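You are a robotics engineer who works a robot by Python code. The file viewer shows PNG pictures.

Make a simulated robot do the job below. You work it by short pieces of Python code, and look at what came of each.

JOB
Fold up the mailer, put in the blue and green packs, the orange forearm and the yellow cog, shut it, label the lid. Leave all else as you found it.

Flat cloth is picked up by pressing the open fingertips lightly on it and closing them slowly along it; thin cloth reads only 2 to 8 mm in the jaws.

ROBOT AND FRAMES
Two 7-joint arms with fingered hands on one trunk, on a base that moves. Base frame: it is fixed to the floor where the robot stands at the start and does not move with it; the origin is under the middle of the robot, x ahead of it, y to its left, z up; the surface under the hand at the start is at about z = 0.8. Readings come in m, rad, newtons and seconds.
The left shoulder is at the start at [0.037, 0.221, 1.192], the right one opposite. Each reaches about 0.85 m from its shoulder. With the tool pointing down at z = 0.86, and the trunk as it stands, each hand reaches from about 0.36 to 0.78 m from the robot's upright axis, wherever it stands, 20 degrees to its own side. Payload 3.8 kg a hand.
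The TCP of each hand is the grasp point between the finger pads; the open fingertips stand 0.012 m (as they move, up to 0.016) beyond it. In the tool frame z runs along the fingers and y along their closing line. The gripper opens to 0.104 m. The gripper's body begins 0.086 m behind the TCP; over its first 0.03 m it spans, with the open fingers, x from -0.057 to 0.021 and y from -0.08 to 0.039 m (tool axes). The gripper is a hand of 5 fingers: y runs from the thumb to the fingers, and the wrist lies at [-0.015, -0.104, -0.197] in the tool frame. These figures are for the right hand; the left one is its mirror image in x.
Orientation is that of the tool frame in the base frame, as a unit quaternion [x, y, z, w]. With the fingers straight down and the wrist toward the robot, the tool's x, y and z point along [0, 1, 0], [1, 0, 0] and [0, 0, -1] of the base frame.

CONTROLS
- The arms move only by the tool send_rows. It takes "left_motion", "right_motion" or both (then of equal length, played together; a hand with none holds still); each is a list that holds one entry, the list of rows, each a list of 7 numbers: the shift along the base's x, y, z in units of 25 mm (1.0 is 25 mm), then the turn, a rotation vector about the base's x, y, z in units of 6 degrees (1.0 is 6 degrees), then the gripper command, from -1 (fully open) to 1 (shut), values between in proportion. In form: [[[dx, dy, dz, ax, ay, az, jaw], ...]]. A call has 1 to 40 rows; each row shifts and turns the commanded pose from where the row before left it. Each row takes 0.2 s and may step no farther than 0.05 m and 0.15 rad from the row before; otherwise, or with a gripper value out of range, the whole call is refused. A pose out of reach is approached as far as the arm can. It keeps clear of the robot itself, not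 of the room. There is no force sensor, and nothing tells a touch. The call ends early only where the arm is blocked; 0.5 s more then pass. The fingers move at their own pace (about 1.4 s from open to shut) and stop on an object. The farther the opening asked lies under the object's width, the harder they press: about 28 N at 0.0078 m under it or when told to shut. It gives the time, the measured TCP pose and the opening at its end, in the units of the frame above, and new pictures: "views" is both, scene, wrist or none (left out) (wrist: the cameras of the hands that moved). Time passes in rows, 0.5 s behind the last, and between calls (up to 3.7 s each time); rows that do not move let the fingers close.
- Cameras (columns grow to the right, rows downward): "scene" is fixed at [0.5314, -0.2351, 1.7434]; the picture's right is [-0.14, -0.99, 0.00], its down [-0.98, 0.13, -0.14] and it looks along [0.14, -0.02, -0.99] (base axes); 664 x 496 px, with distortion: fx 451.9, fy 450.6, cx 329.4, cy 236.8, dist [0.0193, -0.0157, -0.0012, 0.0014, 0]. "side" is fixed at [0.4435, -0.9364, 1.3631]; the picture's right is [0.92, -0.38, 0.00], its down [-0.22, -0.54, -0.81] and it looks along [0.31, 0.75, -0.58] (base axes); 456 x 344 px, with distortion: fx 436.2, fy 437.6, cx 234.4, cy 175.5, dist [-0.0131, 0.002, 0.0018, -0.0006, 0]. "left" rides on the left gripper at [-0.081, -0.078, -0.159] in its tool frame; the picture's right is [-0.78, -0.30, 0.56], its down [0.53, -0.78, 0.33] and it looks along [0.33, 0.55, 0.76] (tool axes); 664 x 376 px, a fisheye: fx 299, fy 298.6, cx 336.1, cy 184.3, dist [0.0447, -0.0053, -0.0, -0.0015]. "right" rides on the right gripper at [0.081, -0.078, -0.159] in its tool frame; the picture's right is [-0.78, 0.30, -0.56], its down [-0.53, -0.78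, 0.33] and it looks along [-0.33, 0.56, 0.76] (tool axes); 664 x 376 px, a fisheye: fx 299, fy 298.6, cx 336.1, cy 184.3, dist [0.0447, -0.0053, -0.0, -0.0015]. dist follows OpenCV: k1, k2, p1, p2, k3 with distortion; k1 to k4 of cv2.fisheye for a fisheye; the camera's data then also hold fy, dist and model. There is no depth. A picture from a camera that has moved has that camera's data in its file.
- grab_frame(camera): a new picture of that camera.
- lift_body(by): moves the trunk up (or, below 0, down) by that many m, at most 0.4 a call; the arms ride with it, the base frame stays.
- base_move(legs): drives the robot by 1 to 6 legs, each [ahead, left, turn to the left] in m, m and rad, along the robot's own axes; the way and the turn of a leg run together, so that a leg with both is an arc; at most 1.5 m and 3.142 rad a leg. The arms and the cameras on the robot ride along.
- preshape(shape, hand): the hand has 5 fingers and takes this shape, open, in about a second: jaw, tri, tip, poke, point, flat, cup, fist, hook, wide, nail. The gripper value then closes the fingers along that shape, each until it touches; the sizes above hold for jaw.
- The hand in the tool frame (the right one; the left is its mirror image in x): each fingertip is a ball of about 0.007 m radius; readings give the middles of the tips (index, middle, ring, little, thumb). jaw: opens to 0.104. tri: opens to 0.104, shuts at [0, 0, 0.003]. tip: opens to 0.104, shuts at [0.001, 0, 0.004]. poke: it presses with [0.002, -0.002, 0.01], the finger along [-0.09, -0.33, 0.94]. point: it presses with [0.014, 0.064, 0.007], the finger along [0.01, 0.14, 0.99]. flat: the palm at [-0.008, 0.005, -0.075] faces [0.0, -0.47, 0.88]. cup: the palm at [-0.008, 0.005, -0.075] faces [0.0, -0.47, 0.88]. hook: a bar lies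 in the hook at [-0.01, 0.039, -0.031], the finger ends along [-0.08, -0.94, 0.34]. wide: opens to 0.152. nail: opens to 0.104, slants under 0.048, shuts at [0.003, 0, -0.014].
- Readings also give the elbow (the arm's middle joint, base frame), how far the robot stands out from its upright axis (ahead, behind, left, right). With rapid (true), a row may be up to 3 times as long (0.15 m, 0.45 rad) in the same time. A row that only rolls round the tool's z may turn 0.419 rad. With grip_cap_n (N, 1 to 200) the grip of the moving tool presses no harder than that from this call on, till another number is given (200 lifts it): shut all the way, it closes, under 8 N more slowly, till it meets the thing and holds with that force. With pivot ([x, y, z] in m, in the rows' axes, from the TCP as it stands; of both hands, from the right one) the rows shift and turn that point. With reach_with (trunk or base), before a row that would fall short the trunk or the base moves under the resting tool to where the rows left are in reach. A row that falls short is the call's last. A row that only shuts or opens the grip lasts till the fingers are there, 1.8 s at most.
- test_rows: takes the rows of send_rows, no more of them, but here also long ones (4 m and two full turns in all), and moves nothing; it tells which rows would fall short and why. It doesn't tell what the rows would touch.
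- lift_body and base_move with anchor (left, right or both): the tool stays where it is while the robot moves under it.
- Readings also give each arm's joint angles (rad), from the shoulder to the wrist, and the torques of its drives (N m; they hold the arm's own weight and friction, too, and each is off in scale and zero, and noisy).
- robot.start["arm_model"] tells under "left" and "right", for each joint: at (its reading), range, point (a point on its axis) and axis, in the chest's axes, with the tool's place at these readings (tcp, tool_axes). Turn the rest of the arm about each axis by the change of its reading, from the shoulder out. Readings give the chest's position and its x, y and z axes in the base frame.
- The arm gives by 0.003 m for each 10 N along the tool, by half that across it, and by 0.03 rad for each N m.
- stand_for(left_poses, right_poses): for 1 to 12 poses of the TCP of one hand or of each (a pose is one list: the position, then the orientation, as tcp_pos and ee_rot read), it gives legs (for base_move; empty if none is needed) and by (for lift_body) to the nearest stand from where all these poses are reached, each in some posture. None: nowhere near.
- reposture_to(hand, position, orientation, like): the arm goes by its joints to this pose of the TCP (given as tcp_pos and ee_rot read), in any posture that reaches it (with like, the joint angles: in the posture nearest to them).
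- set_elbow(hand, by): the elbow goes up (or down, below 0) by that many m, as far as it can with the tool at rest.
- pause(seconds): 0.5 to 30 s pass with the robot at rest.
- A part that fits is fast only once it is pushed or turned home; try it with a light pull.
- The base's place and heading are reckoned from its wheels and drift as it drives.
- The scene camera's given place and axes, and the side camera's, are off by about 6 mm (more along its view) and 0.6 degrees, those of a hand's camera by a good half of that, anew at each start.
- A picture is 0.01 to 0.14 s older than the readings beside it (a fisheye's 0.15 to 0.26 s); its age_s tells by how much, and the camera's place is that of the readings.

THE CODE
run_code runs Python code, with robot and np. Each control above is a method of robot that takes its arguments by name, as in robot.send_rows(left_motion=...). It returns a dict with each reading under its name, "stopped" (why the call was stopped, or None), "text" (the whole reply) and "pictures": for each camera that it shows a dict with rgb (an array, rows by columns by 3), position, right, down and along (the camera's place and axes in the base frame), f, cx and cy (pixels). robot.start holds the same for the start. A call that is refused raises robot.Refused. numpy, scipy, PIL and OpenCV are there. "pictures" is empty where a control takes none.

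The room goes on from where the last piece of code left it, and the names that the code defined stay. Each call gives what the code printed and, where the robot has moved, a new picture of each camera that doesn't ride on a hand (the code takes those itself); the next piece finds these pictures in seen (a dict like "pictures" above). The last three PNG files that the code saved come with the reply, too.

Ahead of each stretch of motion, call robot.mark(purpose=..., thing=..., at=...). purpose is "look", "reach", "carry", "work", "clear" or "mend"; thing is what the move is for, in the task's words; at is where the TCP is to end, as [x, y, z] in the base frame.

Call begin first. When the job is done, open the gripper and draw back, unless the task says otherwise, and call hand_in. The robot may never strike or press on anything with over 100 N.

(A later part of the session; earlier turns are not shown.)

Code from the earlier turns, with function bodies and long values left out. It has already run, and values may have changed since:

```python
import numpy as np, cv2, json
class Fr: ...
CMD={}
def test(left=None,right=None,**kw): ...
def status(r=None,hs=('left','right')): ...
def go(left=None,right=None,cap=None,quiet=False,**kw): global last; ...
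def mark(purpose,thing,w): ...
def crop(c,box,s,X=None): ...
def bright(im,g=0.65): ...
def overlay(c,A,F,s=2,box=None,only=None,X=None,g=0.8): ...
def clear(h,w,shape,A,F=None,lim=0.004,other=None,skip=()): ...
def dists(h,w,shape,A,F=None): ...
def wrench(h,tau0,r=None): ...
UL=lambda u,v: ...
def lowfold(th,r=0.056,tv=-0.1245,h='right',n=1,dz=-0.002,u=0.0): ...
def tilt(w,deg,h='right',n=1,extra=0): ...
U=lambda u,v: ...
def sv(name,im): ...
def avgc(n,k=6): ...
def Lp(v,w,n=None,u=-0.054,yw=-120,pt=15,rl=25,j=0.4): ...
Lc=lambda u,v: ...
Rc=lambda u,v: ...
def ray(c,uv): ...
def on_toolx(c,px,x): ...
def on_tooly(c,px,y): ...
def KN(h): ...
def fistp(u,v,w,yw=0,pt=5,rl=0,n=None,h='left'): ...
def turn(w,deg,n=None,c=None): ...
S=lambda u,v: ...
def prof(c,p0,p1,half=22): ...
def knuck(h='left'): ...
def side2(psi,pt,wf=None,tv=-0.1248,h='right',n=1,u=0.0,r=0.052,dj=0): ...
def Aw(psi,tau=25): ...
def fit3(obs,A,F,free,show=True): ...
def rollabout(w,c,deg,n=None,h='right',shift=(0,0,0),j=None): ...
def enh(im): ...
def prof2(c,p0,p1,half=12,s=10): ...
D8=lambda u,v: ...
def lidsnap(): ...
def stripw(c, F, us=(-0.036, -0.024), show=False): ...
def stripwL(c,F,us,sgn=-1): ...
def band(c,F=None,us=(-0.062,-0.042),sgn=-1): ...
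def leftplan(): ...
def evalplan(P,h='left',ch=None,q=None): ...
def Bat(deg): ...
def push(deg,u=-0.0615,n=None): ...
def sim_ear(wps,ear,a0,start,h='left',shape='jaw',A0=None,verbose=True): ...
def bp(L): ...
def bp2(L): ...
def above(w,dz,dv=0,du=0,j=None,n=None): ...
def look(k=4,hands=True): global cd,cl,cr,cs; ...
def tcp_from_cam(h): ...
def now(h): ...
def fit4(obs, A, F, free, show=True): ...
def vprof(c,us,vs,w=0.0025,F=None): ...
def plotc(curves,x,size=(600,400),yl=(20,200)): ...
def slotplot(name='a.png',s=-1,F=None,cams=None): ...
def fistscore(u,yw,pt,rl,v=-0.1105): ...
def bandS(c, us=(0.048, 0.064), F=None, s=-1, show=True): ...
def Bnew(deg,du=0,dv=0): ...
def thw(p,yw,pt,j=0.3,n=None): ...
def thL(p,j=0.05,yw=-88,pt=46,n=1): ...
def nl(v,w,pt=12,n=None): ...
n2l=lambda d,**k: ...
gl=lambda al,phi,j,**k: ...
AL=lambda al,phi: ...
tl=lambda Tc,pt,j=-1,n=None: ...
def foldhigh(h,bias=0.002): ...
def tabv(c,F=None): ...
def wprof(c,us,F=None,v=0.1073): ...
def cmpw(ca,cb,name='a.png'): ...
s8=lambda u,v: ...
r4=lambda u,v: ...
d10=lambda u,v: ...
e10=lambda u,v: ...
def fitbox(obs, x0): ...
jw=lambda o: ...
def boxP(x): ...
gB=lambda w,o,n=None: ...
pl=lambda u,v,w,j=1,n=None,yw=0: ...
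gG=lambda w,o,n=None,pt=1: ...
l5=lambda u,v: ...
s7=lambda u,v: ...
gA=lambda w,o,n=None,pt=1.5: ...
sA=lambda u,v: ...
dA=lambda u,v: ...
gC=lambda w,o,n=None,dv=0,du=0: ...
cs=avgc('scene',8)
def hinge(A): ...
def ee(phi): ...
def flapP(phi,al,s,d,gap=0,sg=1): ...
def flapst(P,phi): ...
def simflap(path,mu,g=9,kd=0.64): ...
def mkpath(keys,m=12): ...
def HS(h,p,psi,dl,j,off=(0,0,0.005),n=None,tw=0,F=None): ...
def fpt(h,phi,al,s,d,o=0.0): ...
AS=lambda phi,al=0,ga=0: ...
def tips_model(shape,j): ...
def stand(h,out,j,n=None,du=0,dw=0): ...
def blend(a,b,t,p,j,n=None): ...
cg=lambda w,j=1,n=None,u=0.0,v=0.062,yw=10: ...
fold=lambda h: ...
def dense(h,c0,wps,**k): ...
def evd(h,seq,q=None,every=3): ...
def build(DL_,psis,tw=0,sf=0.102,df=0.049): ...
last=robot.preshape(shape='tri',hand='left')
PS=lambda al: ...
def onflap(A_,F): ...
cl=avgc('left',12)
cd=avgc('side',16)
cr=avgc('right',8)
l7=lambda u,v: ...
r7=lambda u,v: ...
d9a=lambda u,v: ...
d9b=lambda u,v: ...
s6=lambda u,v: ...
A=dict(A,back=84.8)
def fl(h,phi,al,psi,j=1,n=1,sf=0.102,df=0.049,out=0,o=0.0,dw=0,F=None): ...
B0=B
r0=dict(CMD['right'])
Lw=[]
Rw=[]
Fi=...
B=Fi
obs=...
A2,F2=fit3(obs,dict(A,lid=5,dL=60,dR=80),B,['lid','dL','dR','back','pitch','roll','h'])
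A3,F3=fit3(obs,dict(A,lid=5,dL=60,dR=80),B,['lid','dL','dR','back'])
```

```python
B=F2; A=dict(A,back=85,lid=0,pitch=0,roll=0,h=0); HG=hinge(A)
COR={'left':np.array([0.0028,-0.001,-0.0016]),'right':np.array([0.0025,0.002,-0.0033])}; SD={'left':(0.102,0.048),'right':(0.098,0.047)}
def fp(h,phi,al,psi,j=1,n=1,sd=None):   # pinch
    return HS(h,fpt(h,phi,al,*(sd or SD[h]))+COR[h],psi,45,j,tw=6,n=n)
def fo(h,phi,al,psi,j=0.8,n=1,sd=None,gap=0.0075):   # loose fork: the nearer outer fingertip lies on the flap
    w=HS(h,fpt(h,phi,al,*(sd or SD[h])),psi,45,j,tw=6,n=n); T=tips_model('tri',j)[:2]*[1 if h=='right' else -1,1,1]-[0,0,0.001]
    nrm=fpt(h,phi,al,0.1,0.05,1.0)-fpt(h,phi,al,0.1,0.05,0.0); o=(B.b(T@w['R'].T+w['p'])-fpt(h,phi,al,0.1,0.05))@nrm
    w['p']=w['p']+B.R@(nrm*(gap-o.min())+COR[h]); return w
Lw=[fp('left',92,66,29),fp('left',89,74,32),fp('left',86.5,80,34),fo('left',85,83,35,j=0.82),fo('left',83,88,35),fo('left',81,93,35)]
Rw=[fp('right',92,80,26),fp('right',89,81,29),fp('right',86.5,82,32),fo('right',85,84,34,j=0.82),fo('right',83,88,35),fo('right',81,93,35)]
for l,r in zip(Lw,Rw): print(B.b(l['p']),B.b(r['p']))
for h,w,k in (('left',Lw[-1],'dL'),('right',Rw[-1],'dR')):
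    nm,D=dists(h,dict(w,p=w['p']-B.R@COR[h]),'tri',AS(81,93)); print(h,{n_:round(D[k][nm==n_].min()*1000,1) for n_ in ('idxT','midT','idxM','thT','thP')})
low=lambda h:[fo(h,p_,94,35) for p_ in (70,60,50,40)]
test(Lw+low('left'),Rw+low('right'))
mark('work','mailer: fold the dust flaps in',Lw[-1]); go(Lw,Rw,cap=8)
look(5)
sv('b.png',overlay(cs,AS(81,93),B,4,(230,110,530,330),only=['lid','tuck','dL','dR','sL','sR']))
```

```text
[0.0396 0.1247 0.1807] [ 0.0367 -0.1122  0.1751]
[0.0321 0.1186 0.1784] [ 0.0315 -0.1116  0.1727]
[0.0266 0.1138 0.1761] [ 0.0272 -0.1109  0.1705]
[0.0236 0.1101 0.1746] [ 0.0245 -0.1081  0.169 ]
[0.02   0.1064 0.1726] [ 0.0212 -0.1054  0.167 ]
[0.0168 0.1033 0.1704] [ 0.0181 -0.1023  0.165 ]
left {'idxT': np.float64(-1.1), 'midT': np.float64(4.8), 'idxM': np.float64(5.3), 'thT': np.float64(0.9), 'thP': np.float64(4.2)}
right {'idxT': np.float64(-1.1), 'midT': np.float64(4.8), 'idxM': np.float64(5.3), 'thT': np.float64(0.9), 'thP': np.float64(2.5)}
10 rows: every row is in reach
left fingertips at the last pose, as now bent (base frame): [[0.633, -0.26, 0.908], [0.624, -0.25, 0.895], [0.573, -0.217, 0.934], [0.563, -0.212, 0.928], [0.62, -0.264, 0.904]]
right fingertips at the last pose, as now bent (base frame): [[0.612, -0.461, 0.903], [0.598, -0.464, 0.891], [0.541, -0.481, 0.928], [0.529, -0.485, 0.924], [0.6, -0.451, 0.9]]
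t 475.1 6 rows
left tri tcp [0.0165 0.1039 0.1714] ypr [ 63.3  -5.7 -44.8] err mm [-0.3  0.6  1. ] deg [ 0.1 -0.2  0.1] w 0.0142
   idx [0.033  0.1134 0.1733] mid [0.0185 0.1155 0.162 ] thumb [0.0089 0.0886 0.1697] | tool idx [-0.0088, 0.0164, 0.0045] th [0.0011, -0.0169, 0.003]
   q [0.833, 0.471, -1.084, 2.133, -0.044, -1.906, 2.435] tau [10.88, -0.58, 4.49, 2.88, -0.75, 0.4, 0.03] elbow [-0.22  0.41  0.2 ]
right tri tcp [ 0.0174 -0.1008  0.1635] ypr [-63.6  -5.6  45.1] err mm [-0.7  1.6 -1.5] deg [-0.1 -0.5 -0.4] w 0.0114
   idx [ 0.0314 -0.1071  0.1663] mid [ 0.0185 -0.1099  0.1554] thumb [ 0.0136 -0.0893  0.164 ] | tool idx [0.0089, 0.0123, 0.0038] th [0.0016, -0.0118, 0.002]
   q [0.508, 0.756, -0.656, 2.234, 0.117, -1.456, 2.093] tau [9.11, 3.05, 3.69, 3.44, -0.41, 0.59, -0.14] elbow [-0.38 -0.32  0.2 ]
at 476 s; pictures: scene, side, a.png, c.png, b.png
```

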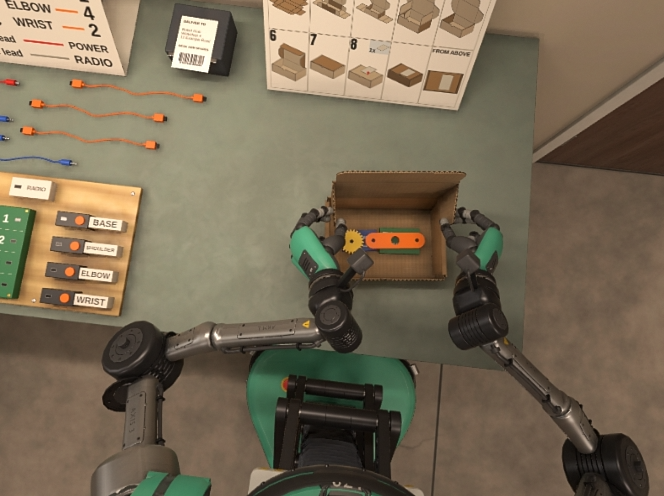

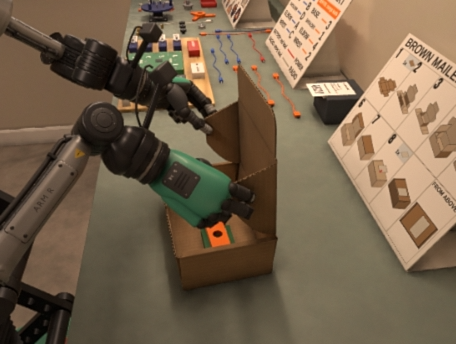

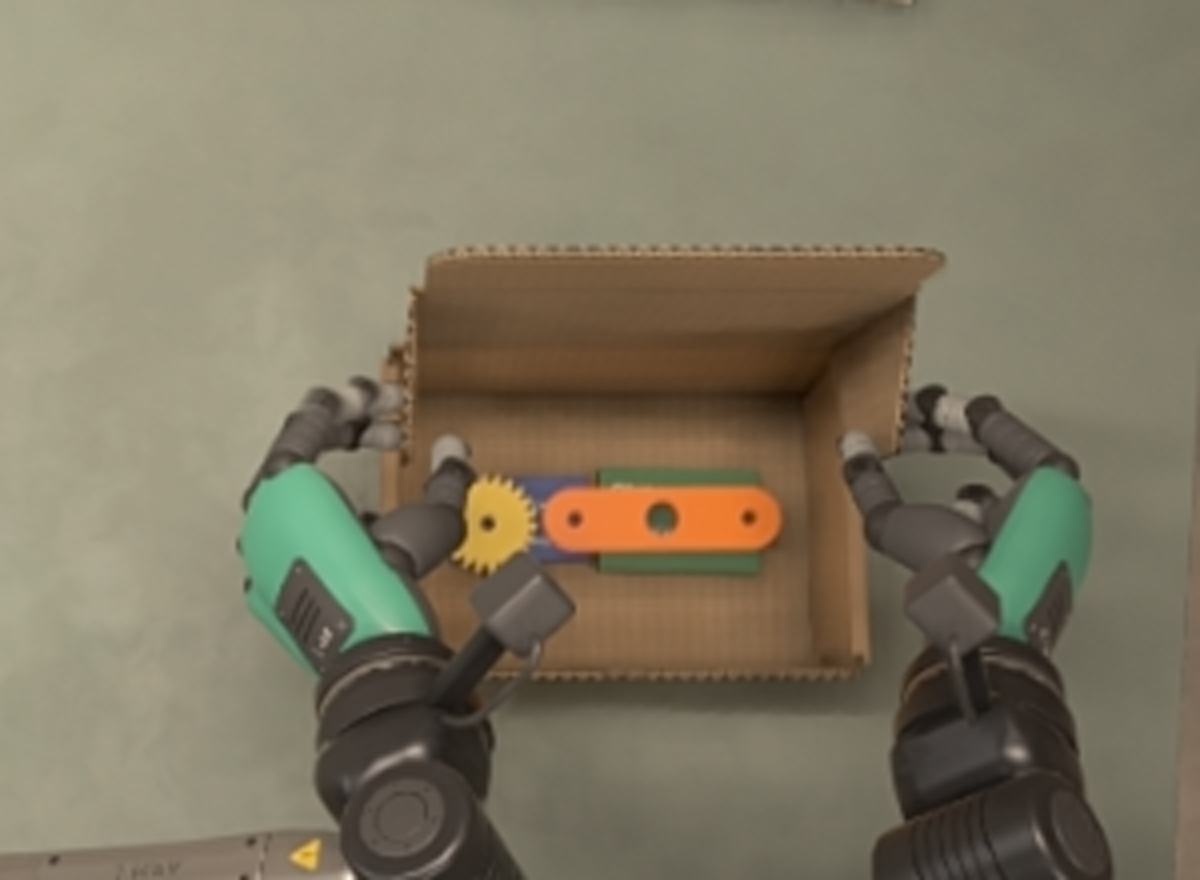

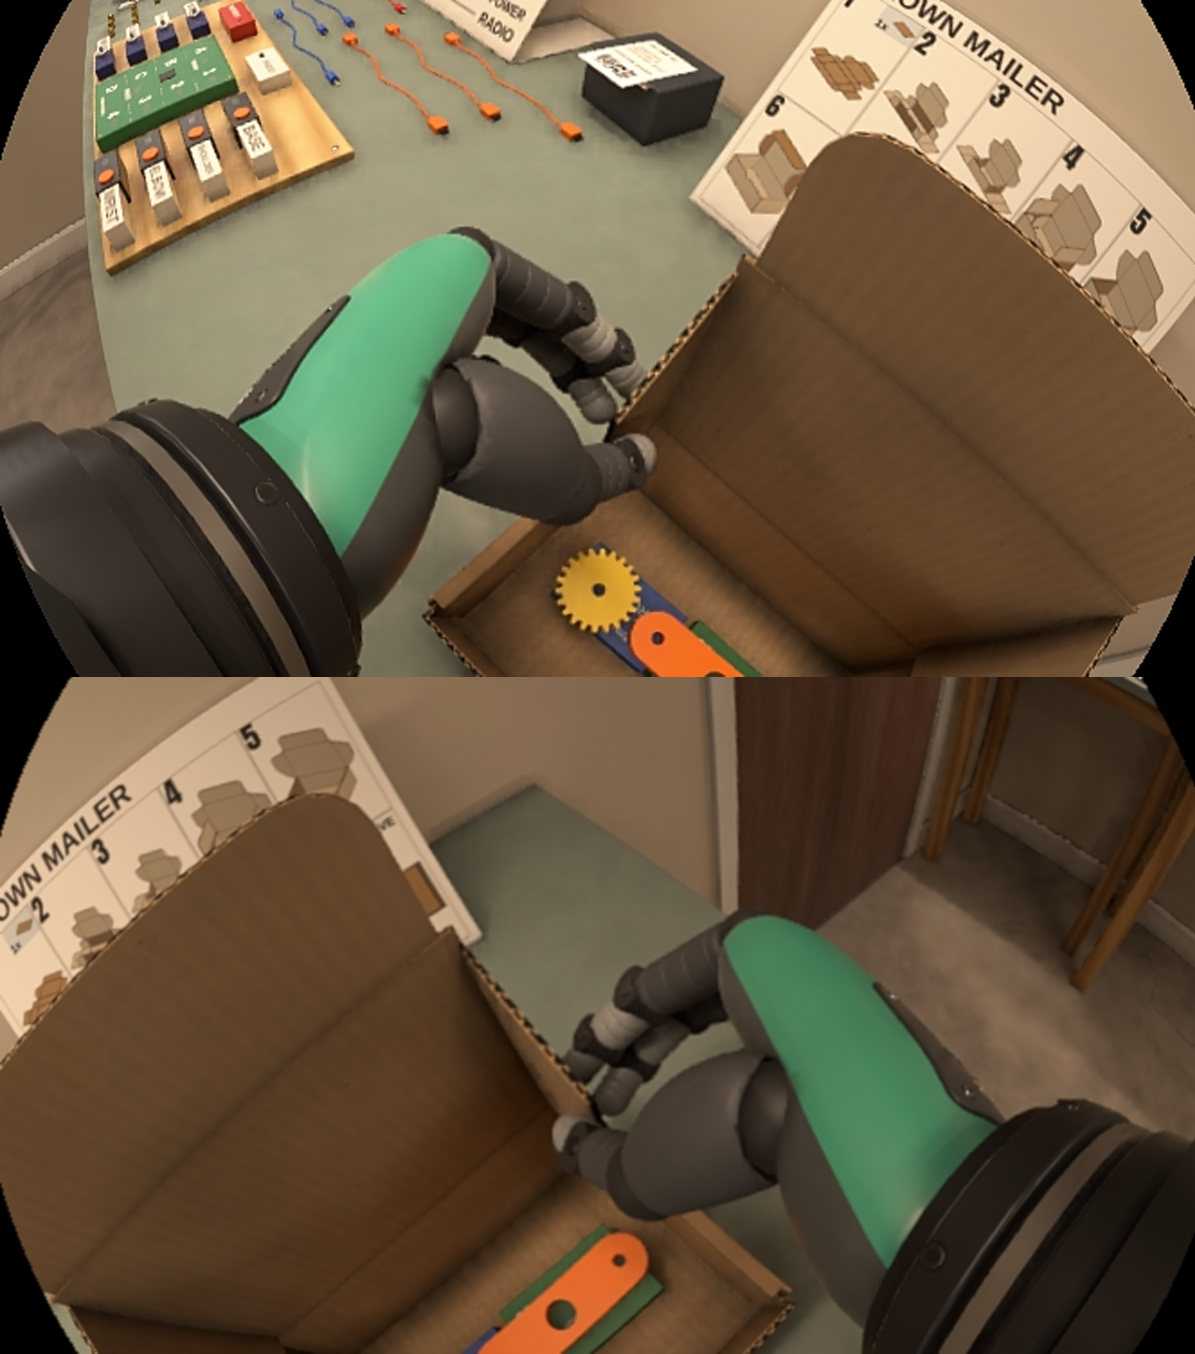

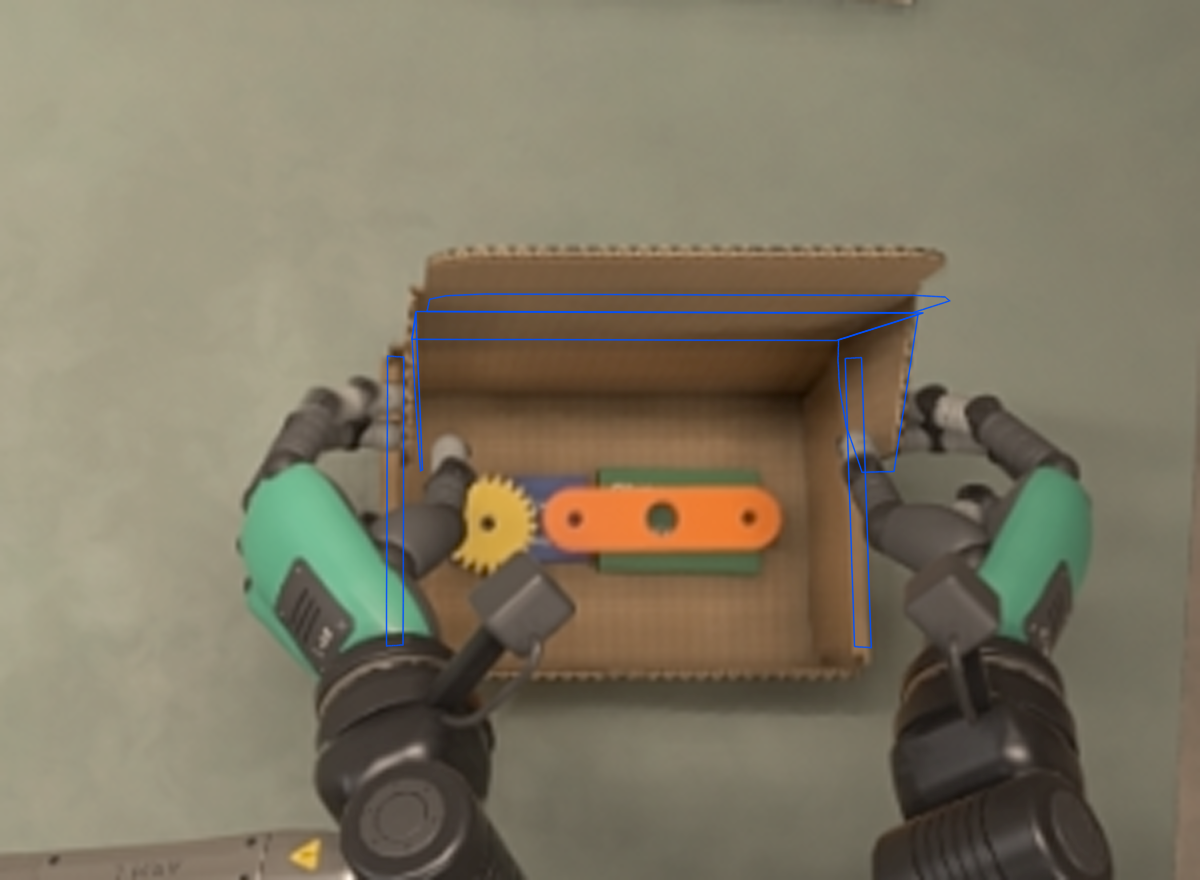

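```python
obs=[(cs,'oR',(-0.0755,-0.191),S(868,660)),(cs,'lid',(0.293,0.1045),S(414,289)),(cs,'lid',(0.293,-0.1045),S(917,292)),(cs,'dR',(0.2645,-0.17),S(898,450)),(cs,'dL',(0.2645,0.17),S(405,455)),(cs,'oL',(0.0755,0.191),S(388,352)),
(cl,'lid',(0.293,0.1045),Lc(745,256)),(cl,'dL',(0.2645,0.17),Lc(615,418)),(cl,'oL',(-0.0755,0.191),Lc(429,602)),(cl,'lid',(0.293,-0.1045),Lc(1136,609)),
(cr,'lid',(0.293,-0.1045),Rc(453,929)),(cr,'dR',(0.2645,-0.17),Rc(589,1098)),(cr,'oR',(-0.0755,-0.191),Rc(791,1294)),(cr,'lid',(0.293,0.1045),Rc(50,1300)),
(cd,'oR',(0.0755,-0.1165),(273,273.5)),(cd,'oR',(-0.0755,-0.1165),(183,289.5)),(cd,'oR',(-0.0755,-0.191),(179,258.5))]
A2,F2=fit3(obs,dict(A,lid=10,dL=88,dR=90),B,['lid','dL','dR','back','pitch','roll','h']); onflap(A2,F2)
A3,F3=fit3(obs,dict(A,lid=10,dL=88,dR=90),B,['lid','dL','dR']); onflap(A3,F3)
sv('a.png',overlay(cd,A3,F3,4.5,(130,50,340,300),only=['lid','tuck','dL','dR','sL','sR','oR']))
sv('b.png',overlay(cs,A3,F3,6,(290,160,490,310),only=['lid','tuck','dL','dR','sL','sR','front']))
print(last['left_fingertips'],last['right_fingertips'])
```

```text
cen [ 0.6387 -0.3594] yaw -8.39 {'lid': -6.2, 'dL': 93.3, 'dR': 93.1, 'back': 93.9, 'pitch': -0.3, 'roll': -0.2, 'h': -0.0005} res [-0.7  0.9 -0.7 -3.1  0.4 -2.5 -0.4  0.3  3.2 -2.4 -0.9 -0.2 -0.5  2.2 -1.5  0.  -1.6  0.4 -1.   3.1 -2.3 -1.3  0.6  0.5  0.2 -0.5 -0.3 -1.3  0.3 -1.2  0.9
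  0.5  1.3 -1.2]
left (s,d,n) [[97.2, 36.7, -8.9], [85.5, 50.8, -11.8], [92.7, 61.9, 14.7]]
right (s,d,n) [[89.5, 36.2, -6.5], [78.1, 48.5, -10.1], [86.7, 55.0, 10.1]]
cen [ 0.6384 -0.359 ] yaw -8.27 {'lid': 7.5, 'dL': 92.3, 'dR': 92.4} res [-0.6  0.8 -0.6 -3.1  0.4 -2.6 -0.8 -0.6  2.7 -3.1 -1.  -0.1 -0.2  2.2 -1.6  0.4 -2.   0.5 -1.3  3.  -2.  -1.3  0.9  0.7  0.1 -0.7 -0.6 -1.4  0.1 -1.3  0.7
  0.2  1.4 -1.4]
left (s,d,n) [[100.0, 40.4, -8.6], [89.4, 55.3, -11.2], [97.5, 65.5, 15.4]]
right (s,d,n) [[93.0, 40.8, -6.2], [82.7, 54.1, -9.8], [91.5, 59.6, 10.6]]
[[-0.0088, 0.0164, 0.0045], [0.009, 0.0116, 0.0031], [0.0246, -0.0065, -0.0604], [0.0357, -0.0079, -0.0659], [0.0011, -0.0169, 0.003]] [[0.0089, 0.0123, 0.0038], [-0.0079, 0.009, 0.0027], [-0.0252, -0.0042, -0.0651], [-0.0372, -0.0052, -0.0716], [0.0016, -0.0118, 0.002]]
at 476 s; pictures: a.png, b.png
```

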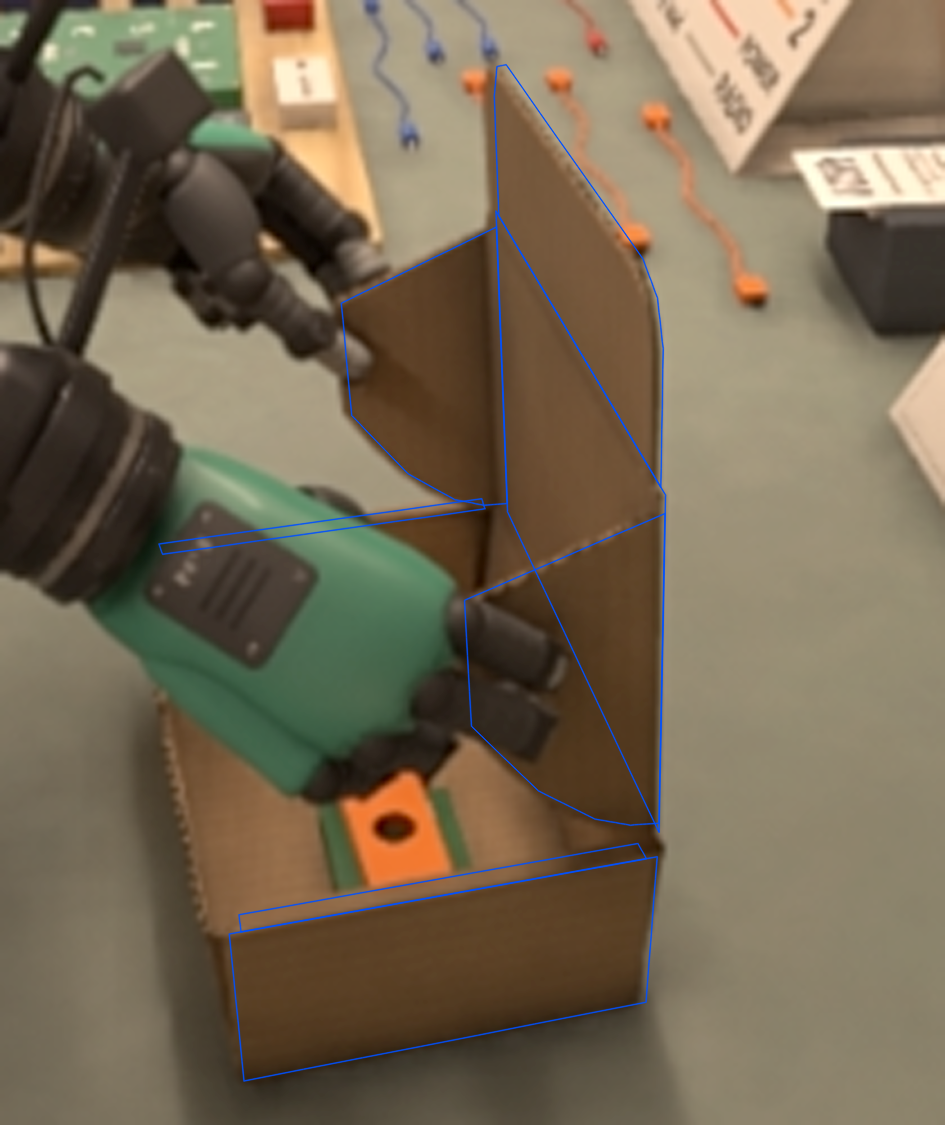

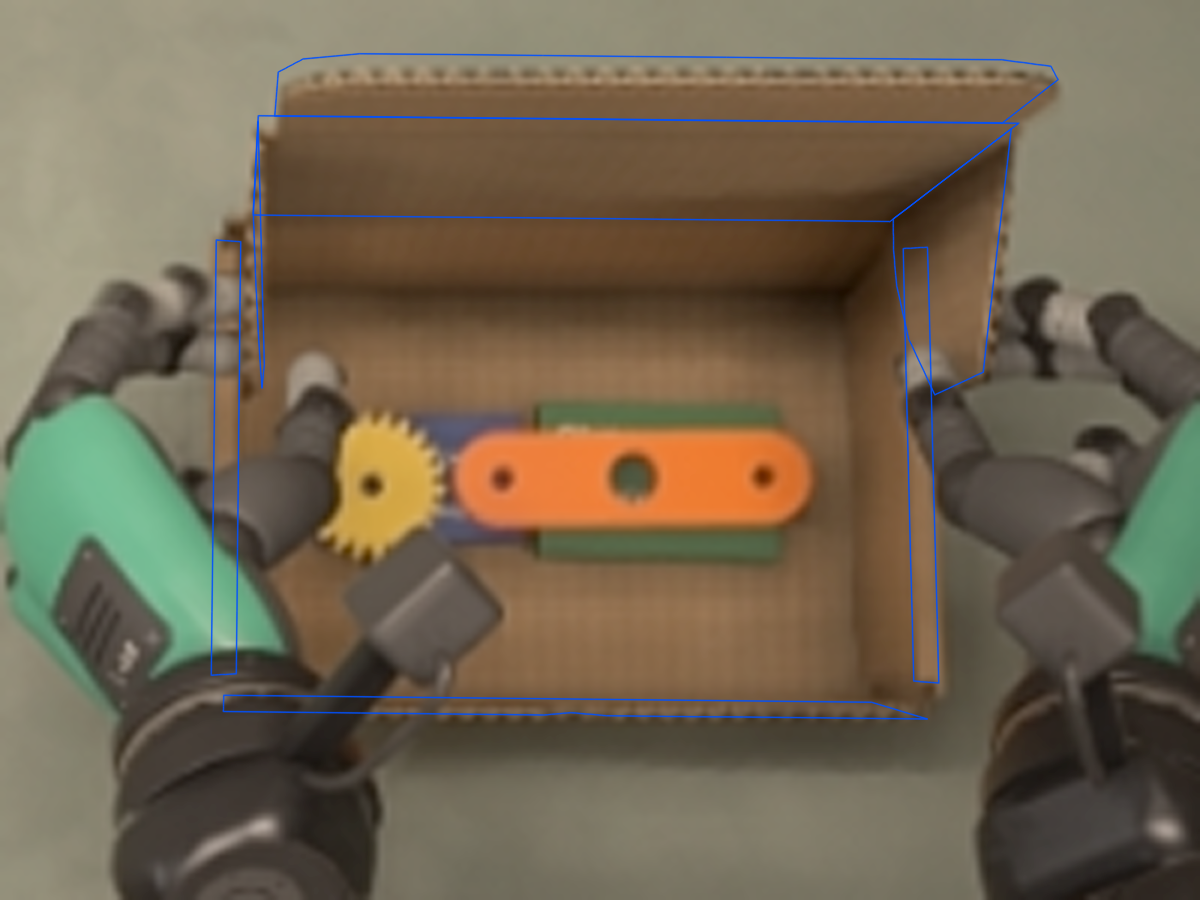

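```python
r=robot.grab_frame(camera='scene'); print([k for k in r if k not in('pictures','text')][:60])
if 'left_fingertips' in r: last=r; status(); onflap(A3,F3)
cs=avgc('scene',12); cl=avgc('left',6); cr=avgc('right',6)
sv('a.png',bright(crop(cs,(290,160,490,310),6),0.8))
sv('b.png',np.hstack([overlay(cl,A3,F3,5,(290,120,440,300),only=['dL','lid','sL']),overlay(cr,A3,F3,5,(224,120,374,300),only=['dR','lid','sR'])]))
```

```text
['stopped', 'taken']
at 476 s; pictures: a.png, b.png
```

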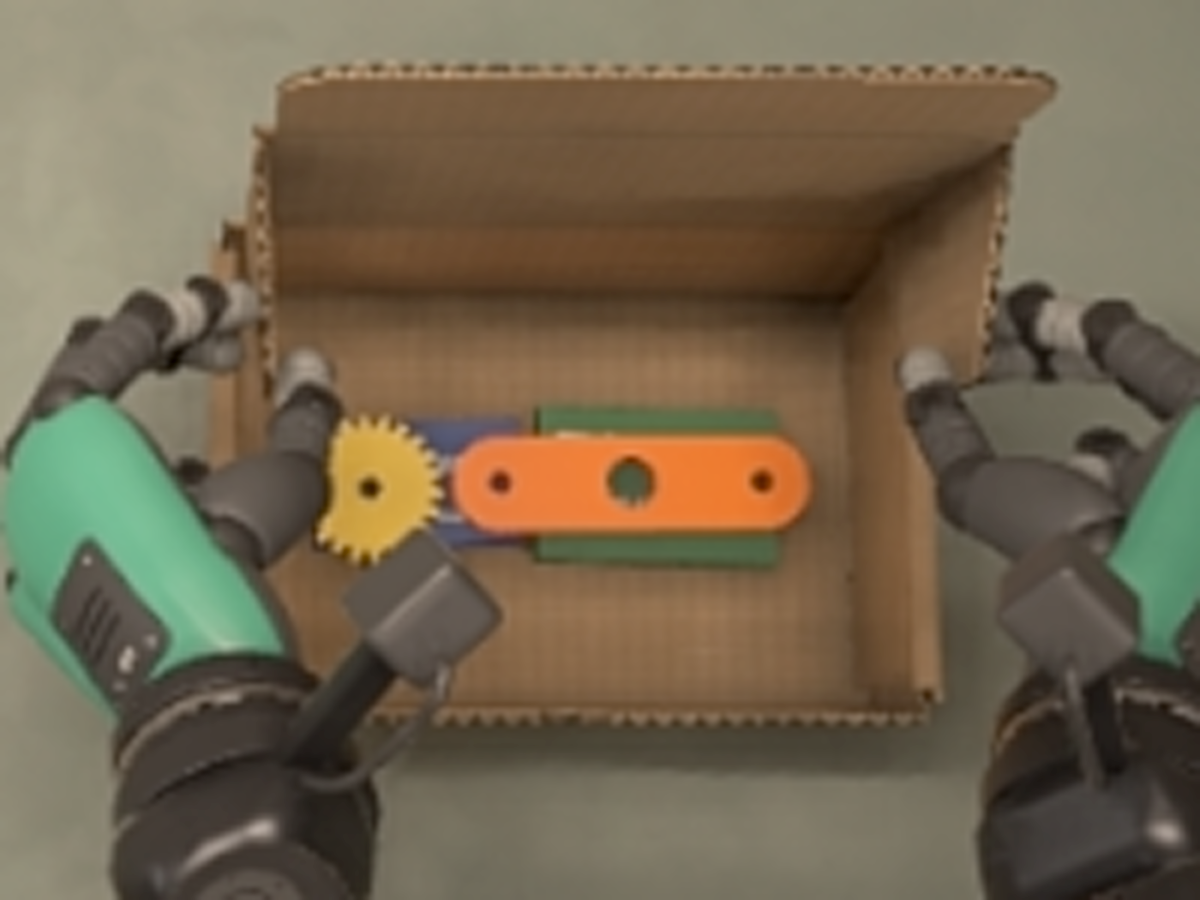

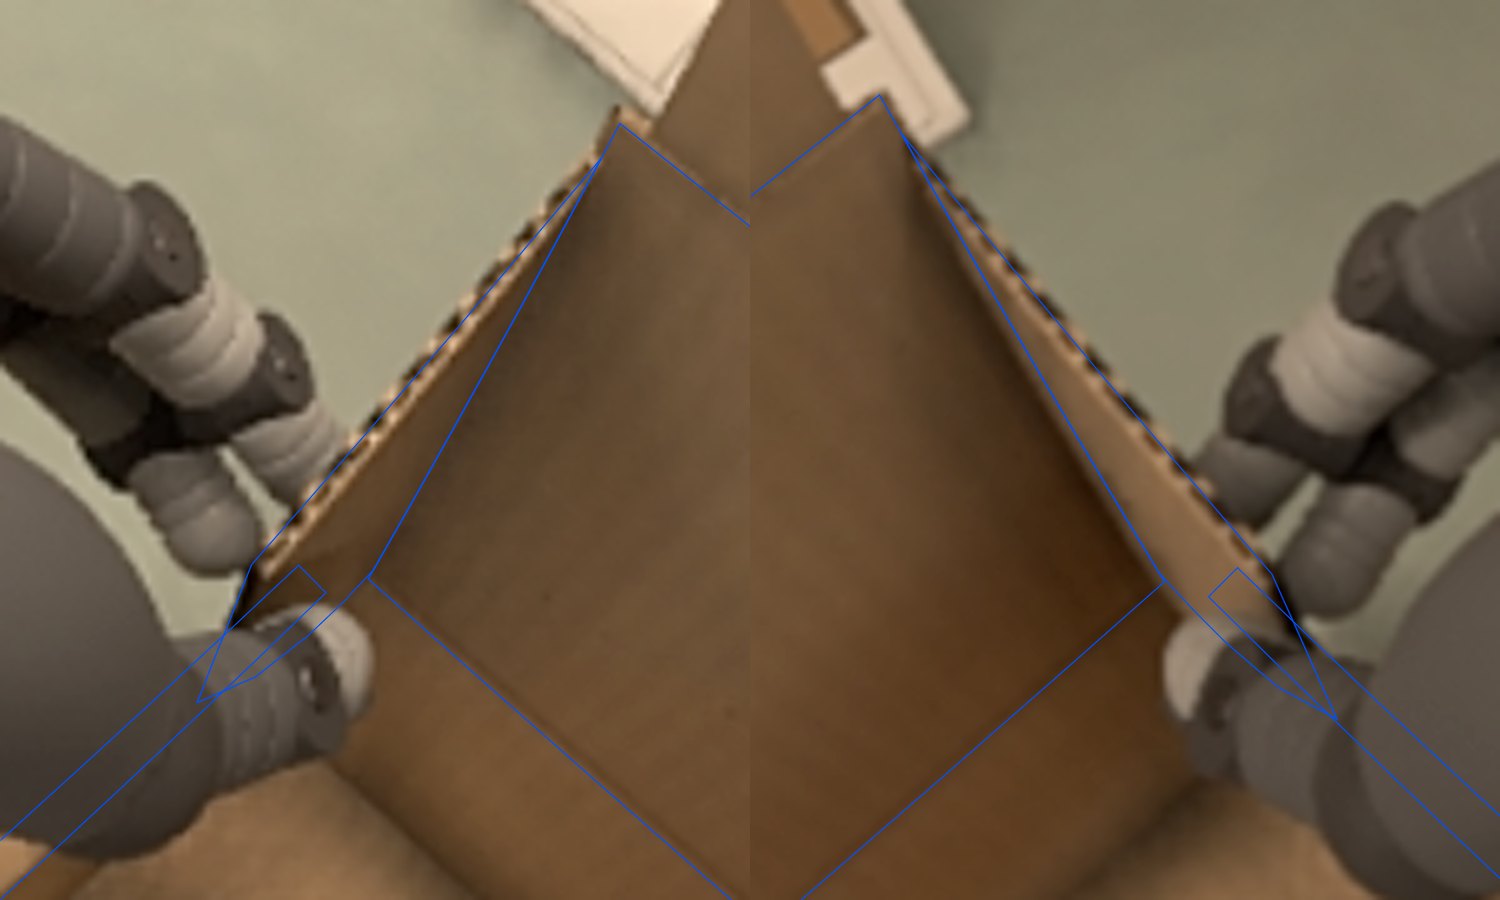

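```python
B=Fr(F3.w((-0.0008,0,0))[:2],F3.yaw); A=dict(A,back=85); HG=hinge(A)
def arc(h,w0,dphi,n=1,dv=0,j=None,tip=None):
    t=np.array(tip if tip is not None else [0.0085*(1 if h=='right' else -1),0.012,0.0045]); P=B.b(w0['p']+w0['R']@t); q=P[[0,2]]-HG; a=np.radians(dphi)
    q2=np.array([q[0]*np.cos(a)-q[1]*np.sin(a),q[0]*np.sin(a)+q[1]*np.cos(a)]); d=np.array([q2[0]-q[0],dv*(1 if h=='left' else -1),q2[1]-q[1]])
    return dict(w0,p=w0['p']+B.R@d,n=n,j=w0['j'] if j is None else j)
W0={h:dict(CMD[h]) for h in CMD}
P={h:[arc(h,W0[h],d) for d in (6,12,18)] for h in W0}; print([B.b(w['p']) for w in P['left']])
mark('work','mailer: lower the lid with the dust flaps inside',P['right'][-1]); go(P['left'],P['right'],cap=8)
look(5); sv('a.png',overlay(cd,AS(69.5,94),B,4.5,(130,50,340,300),only=['lid','tuck','dL','dR','sL','sR','oR']))
sv('b.png',overlay(cs,AS(69.5,94),B,6,(290,160,490,310),only=['lid','tuck','dL','dR','sL','sR','front']))
```

```text
[array([0.0098, 0.1013, 0.1651]), array([0.0005, 0.1013, 0.1587]), array([-0.008 ,  0.1013,  0.1514])]
t 477.2 3 rows
left tri tcp [-0.0107  0.1015  0.151 ] ypr [ 63.9  -5.7 -44.9] err mm [-2.6  0.2 -0.4] deg [ 0.  -0.3  0.2] w 0.0093
   idx [0.002  0.1072 0.1525] mid [-0.0069  0.1134  0.141 ] thumb [-0.0146  0.0891  0.1491] | tool idx [-0.0073, 0.0112, 0.0041] th [0.0, -0.0125, 0.0039]
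   q [0.791, 0.49, -1.154, 2.189, -0.094, -1.927, 2.498] tau [11.1, 0.32, 4.83, 2.93, -0.63, 0.25, -0.01] elbow [-0.23  0.41  0.2 ]
right tri tcp [-0.0042 -0.1037  0.1475] ypr [-63.2  -5.8  45.2] err mm [-0.5  0.6  0.5] deg [ 0.1 -0.5 -0.2] w 0.0089
   idx [ 0.007  -0.1082  0.1503] mid [-0.0024 -0.1135  0.1393] thumb [-0.0077 -0.0921  0.1468] | tool idx [0.0076, 0.0094, 0.0028] th [0.001, -0.0117, 0.0032]
   q [0.421, 0.819, -0.67, 2.306, 0.073, -1.435, 2.155] tau [7.77, 4.49, 3.56, 3.73, -0.17, 0.45, -0.2] elbow [-0.4  -0.33  0.2 ]
at 477 s; pictures: scene, side, c.png, a.png, b.png
```

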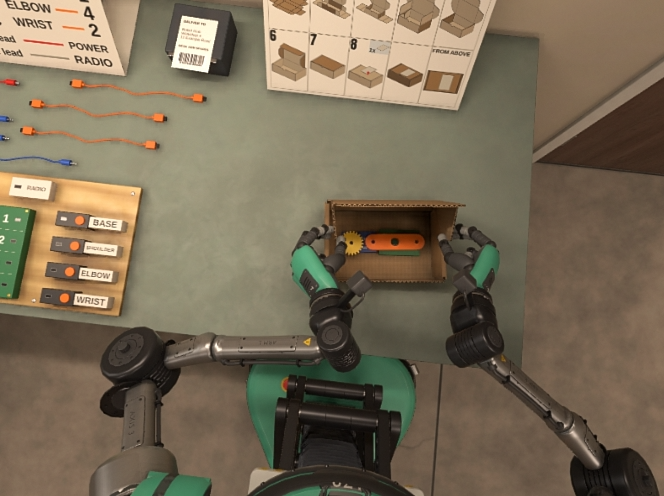

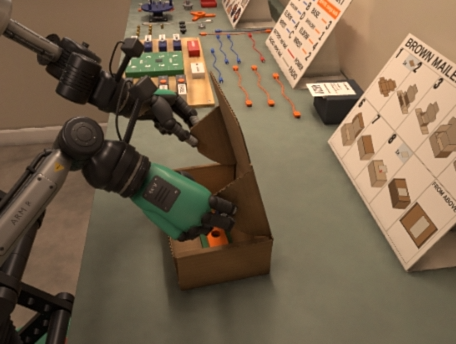

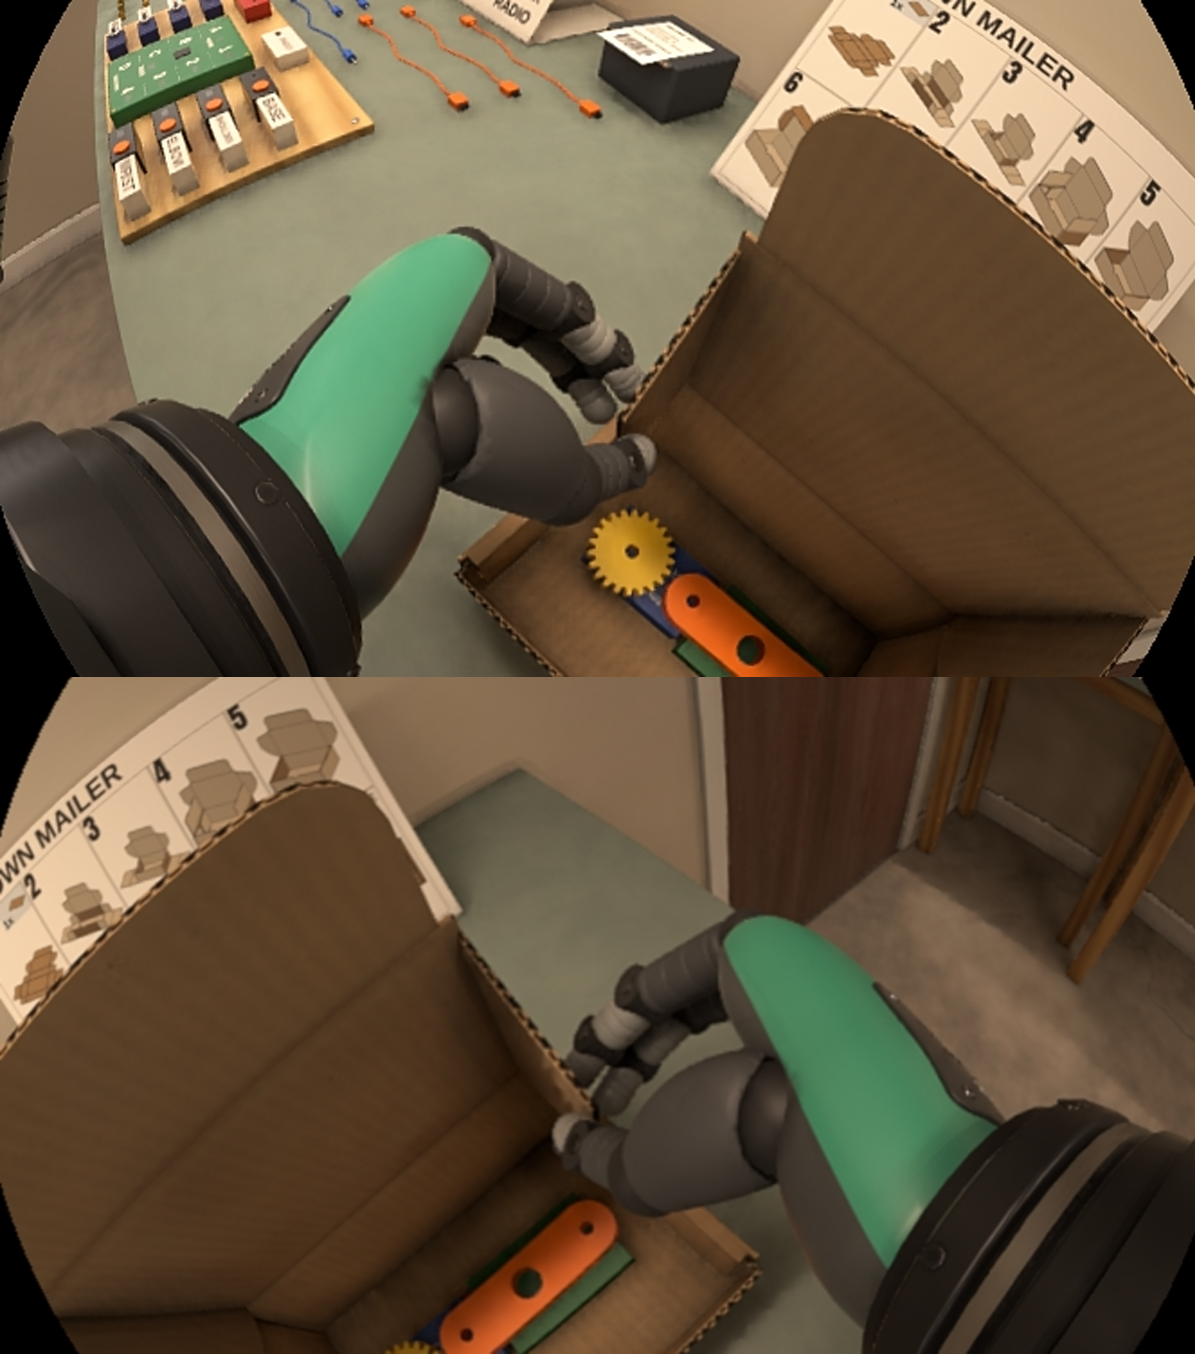

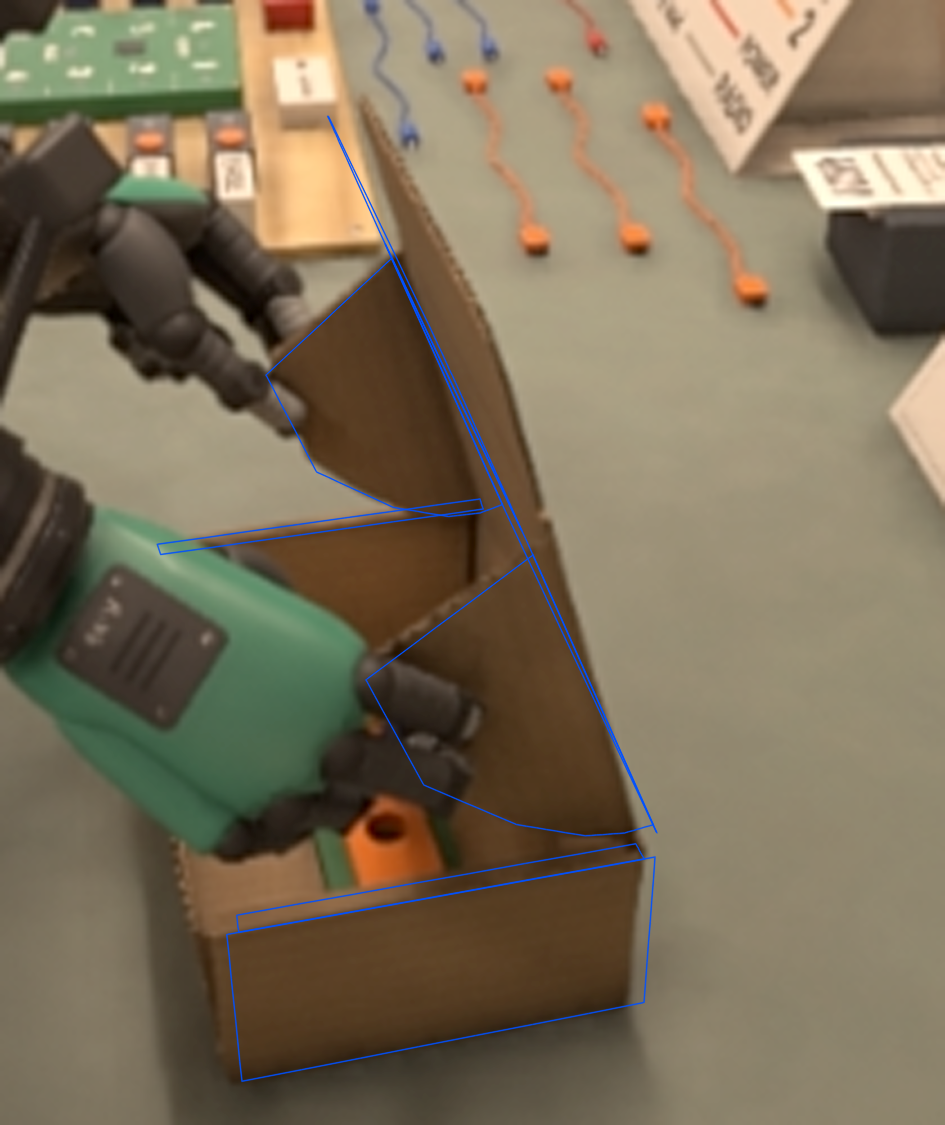

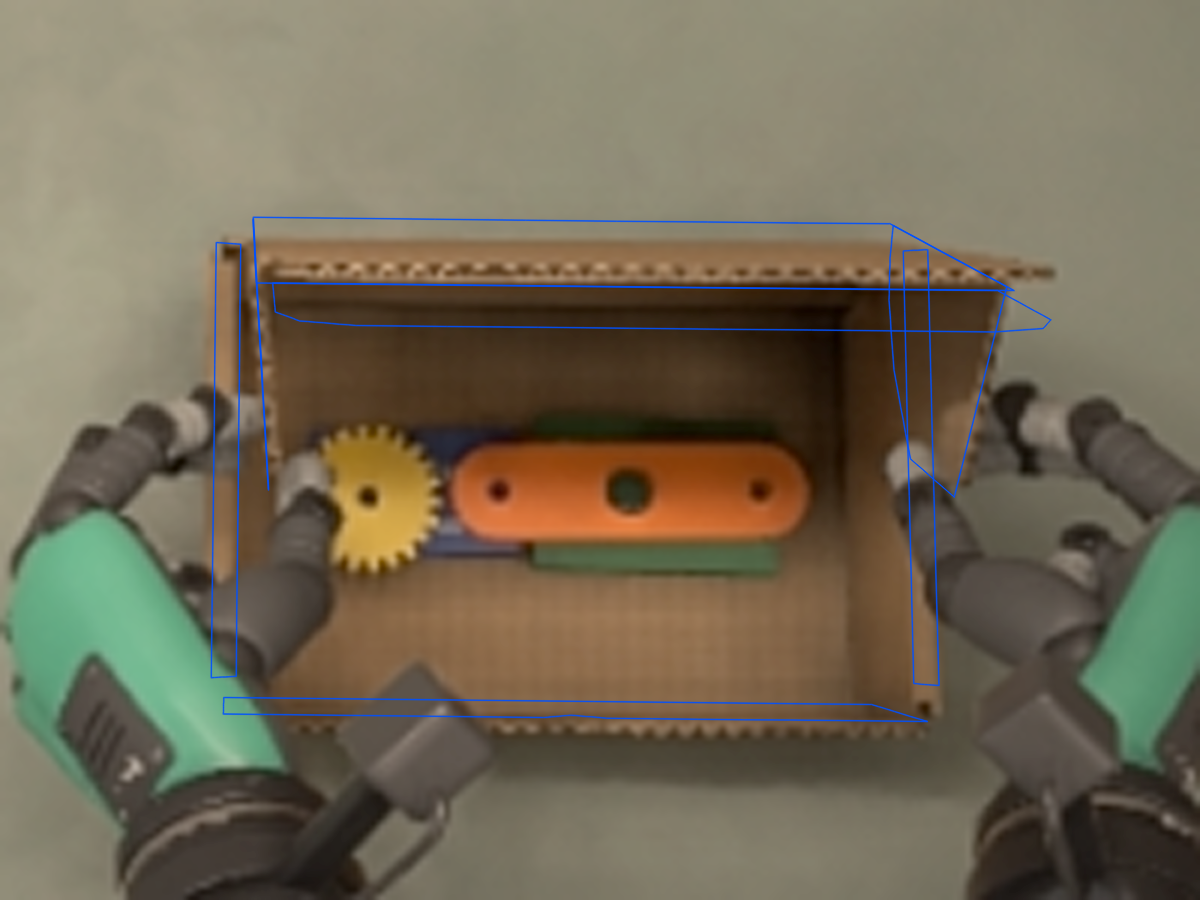

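```python
B=Fr(B.w((-0.0035,0.0005,0))[:2],B.yaw); A=dict(A,back=88.5); HG=hinge(A)
W0={h:dict(CMD[h]) for h in CMD}
P={h:[arc(h,W0[h],d,dv=dv) for d,dv in ((7,0),(14,0),(21,0.0005),(27,0.001),(33,0.0015))] for h in W0}; print([B.b(w['p']) for w in P['left']])
for h in P: print(clear(h,P[h][-1],'tri',AS(42,93),lim=0.012))
test(P['left'],P['right'])
mark('work','mailer: lower the lid with the dust flaps inside',P['right'][-1]); go(P['left'],P['right'],cap=8)
look(5); sv('a.png',overlay(cd,AS(42,93),B,4.5,(130,90,340,300),only=['lid','tuck','dL','dR','sL','sR','oR']))
sv('b.png',overlay(cs,AS(42,93),B,6,(290,170,490,320),only=['lid','tuck','dL','dR','sL','sR','front']))
```

```text
[array([-0.0135,  0.1008,  0.1427]), array([-0.0214,  0.1008,  0.1331]), array([-0.028 ,  0.1013,  0.1225]), array([-0.0326,  0.1018,  0.1129]), array([-0.0362,  0.1023,  0.1028])]
['efL:midT 9', 'dL:idxT -3', 'oL:midT 9', 'sL:midT 8', 'iL:midT 9']
['efR:midT 11', 'dR:thT -1', 'oR:midT 7', 'sR:midT 7', 'iR:midT 9']
5 rows: every row is in reach
left fingertips at the last pose, as now bent (base frame): [[0.625, -0.248, 0.903], [0.616, -0.241, 0.892], [0.563, -0.22, 0.924], [0.552, -0.213, 0.919], [0.604, -0.263, 0.9]]
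right fingertips at the last pose, as now bent (base frame): [[0.599, -0.464, 0.902], [0.588, -0.468, 0.891], [0.528, -0.481, 0.927], [0.516, -0.485, 0.923], [0.586, -0.447, 0.898]]
t 478.7 5 rows
left tri tcp [-0.0375  0.1013  0.1034] ypr [ 63.8  -5.7 -44.8] err mm [-1.3 -1.   0.6] deg [ 0.1 -0.2  0.1] w 0.0096
   idx [-0.0231  0.1068  0.1064] mid [-0.0337  0.1132  0.0934] thumb [-0.0415  0.089   0.1015] | tool idx [-0.0096, 0.0118, 0.0041] th [0.0, -0.0125, 0.0039]
   q [0.681, 0.517, -1.246, 2.196, -0.215, -1.888, 2.58] tau [9.92, 1.52, 4.9, 3.66, -0.9, -0.12, 0.07] elbow [-0.25  0.42  0.17]
right tri tcp [-0.0337 -0.1053  0.101 ] ypr [-63.   -5.7  45.2] err mm [-3.5  1.1 -0.6] deg [ 0.1 -0.5 -0.1] w 0.0092
   idx [-0.02   -0.1105  0.1029] mid [-0.0301 -0.1162  0.0916] thumb [-0.0386 -0.0925  0.1   ] | tool idx [0.0083, 0.0113, 0.0045] th [0.0003, -0.0134, 0.0031]
   q [0.262, 0.876, -0.696, 2.328, -0.059, -1.337, 2.246] tau [6.76, 6.98, 4.34, 3.92, -1.07, 0.34, -0.05] elbow [-0.43 -0.35  0.2 ]
at 479 s; pictures: scene, side, c.png, a.png, b.png
```

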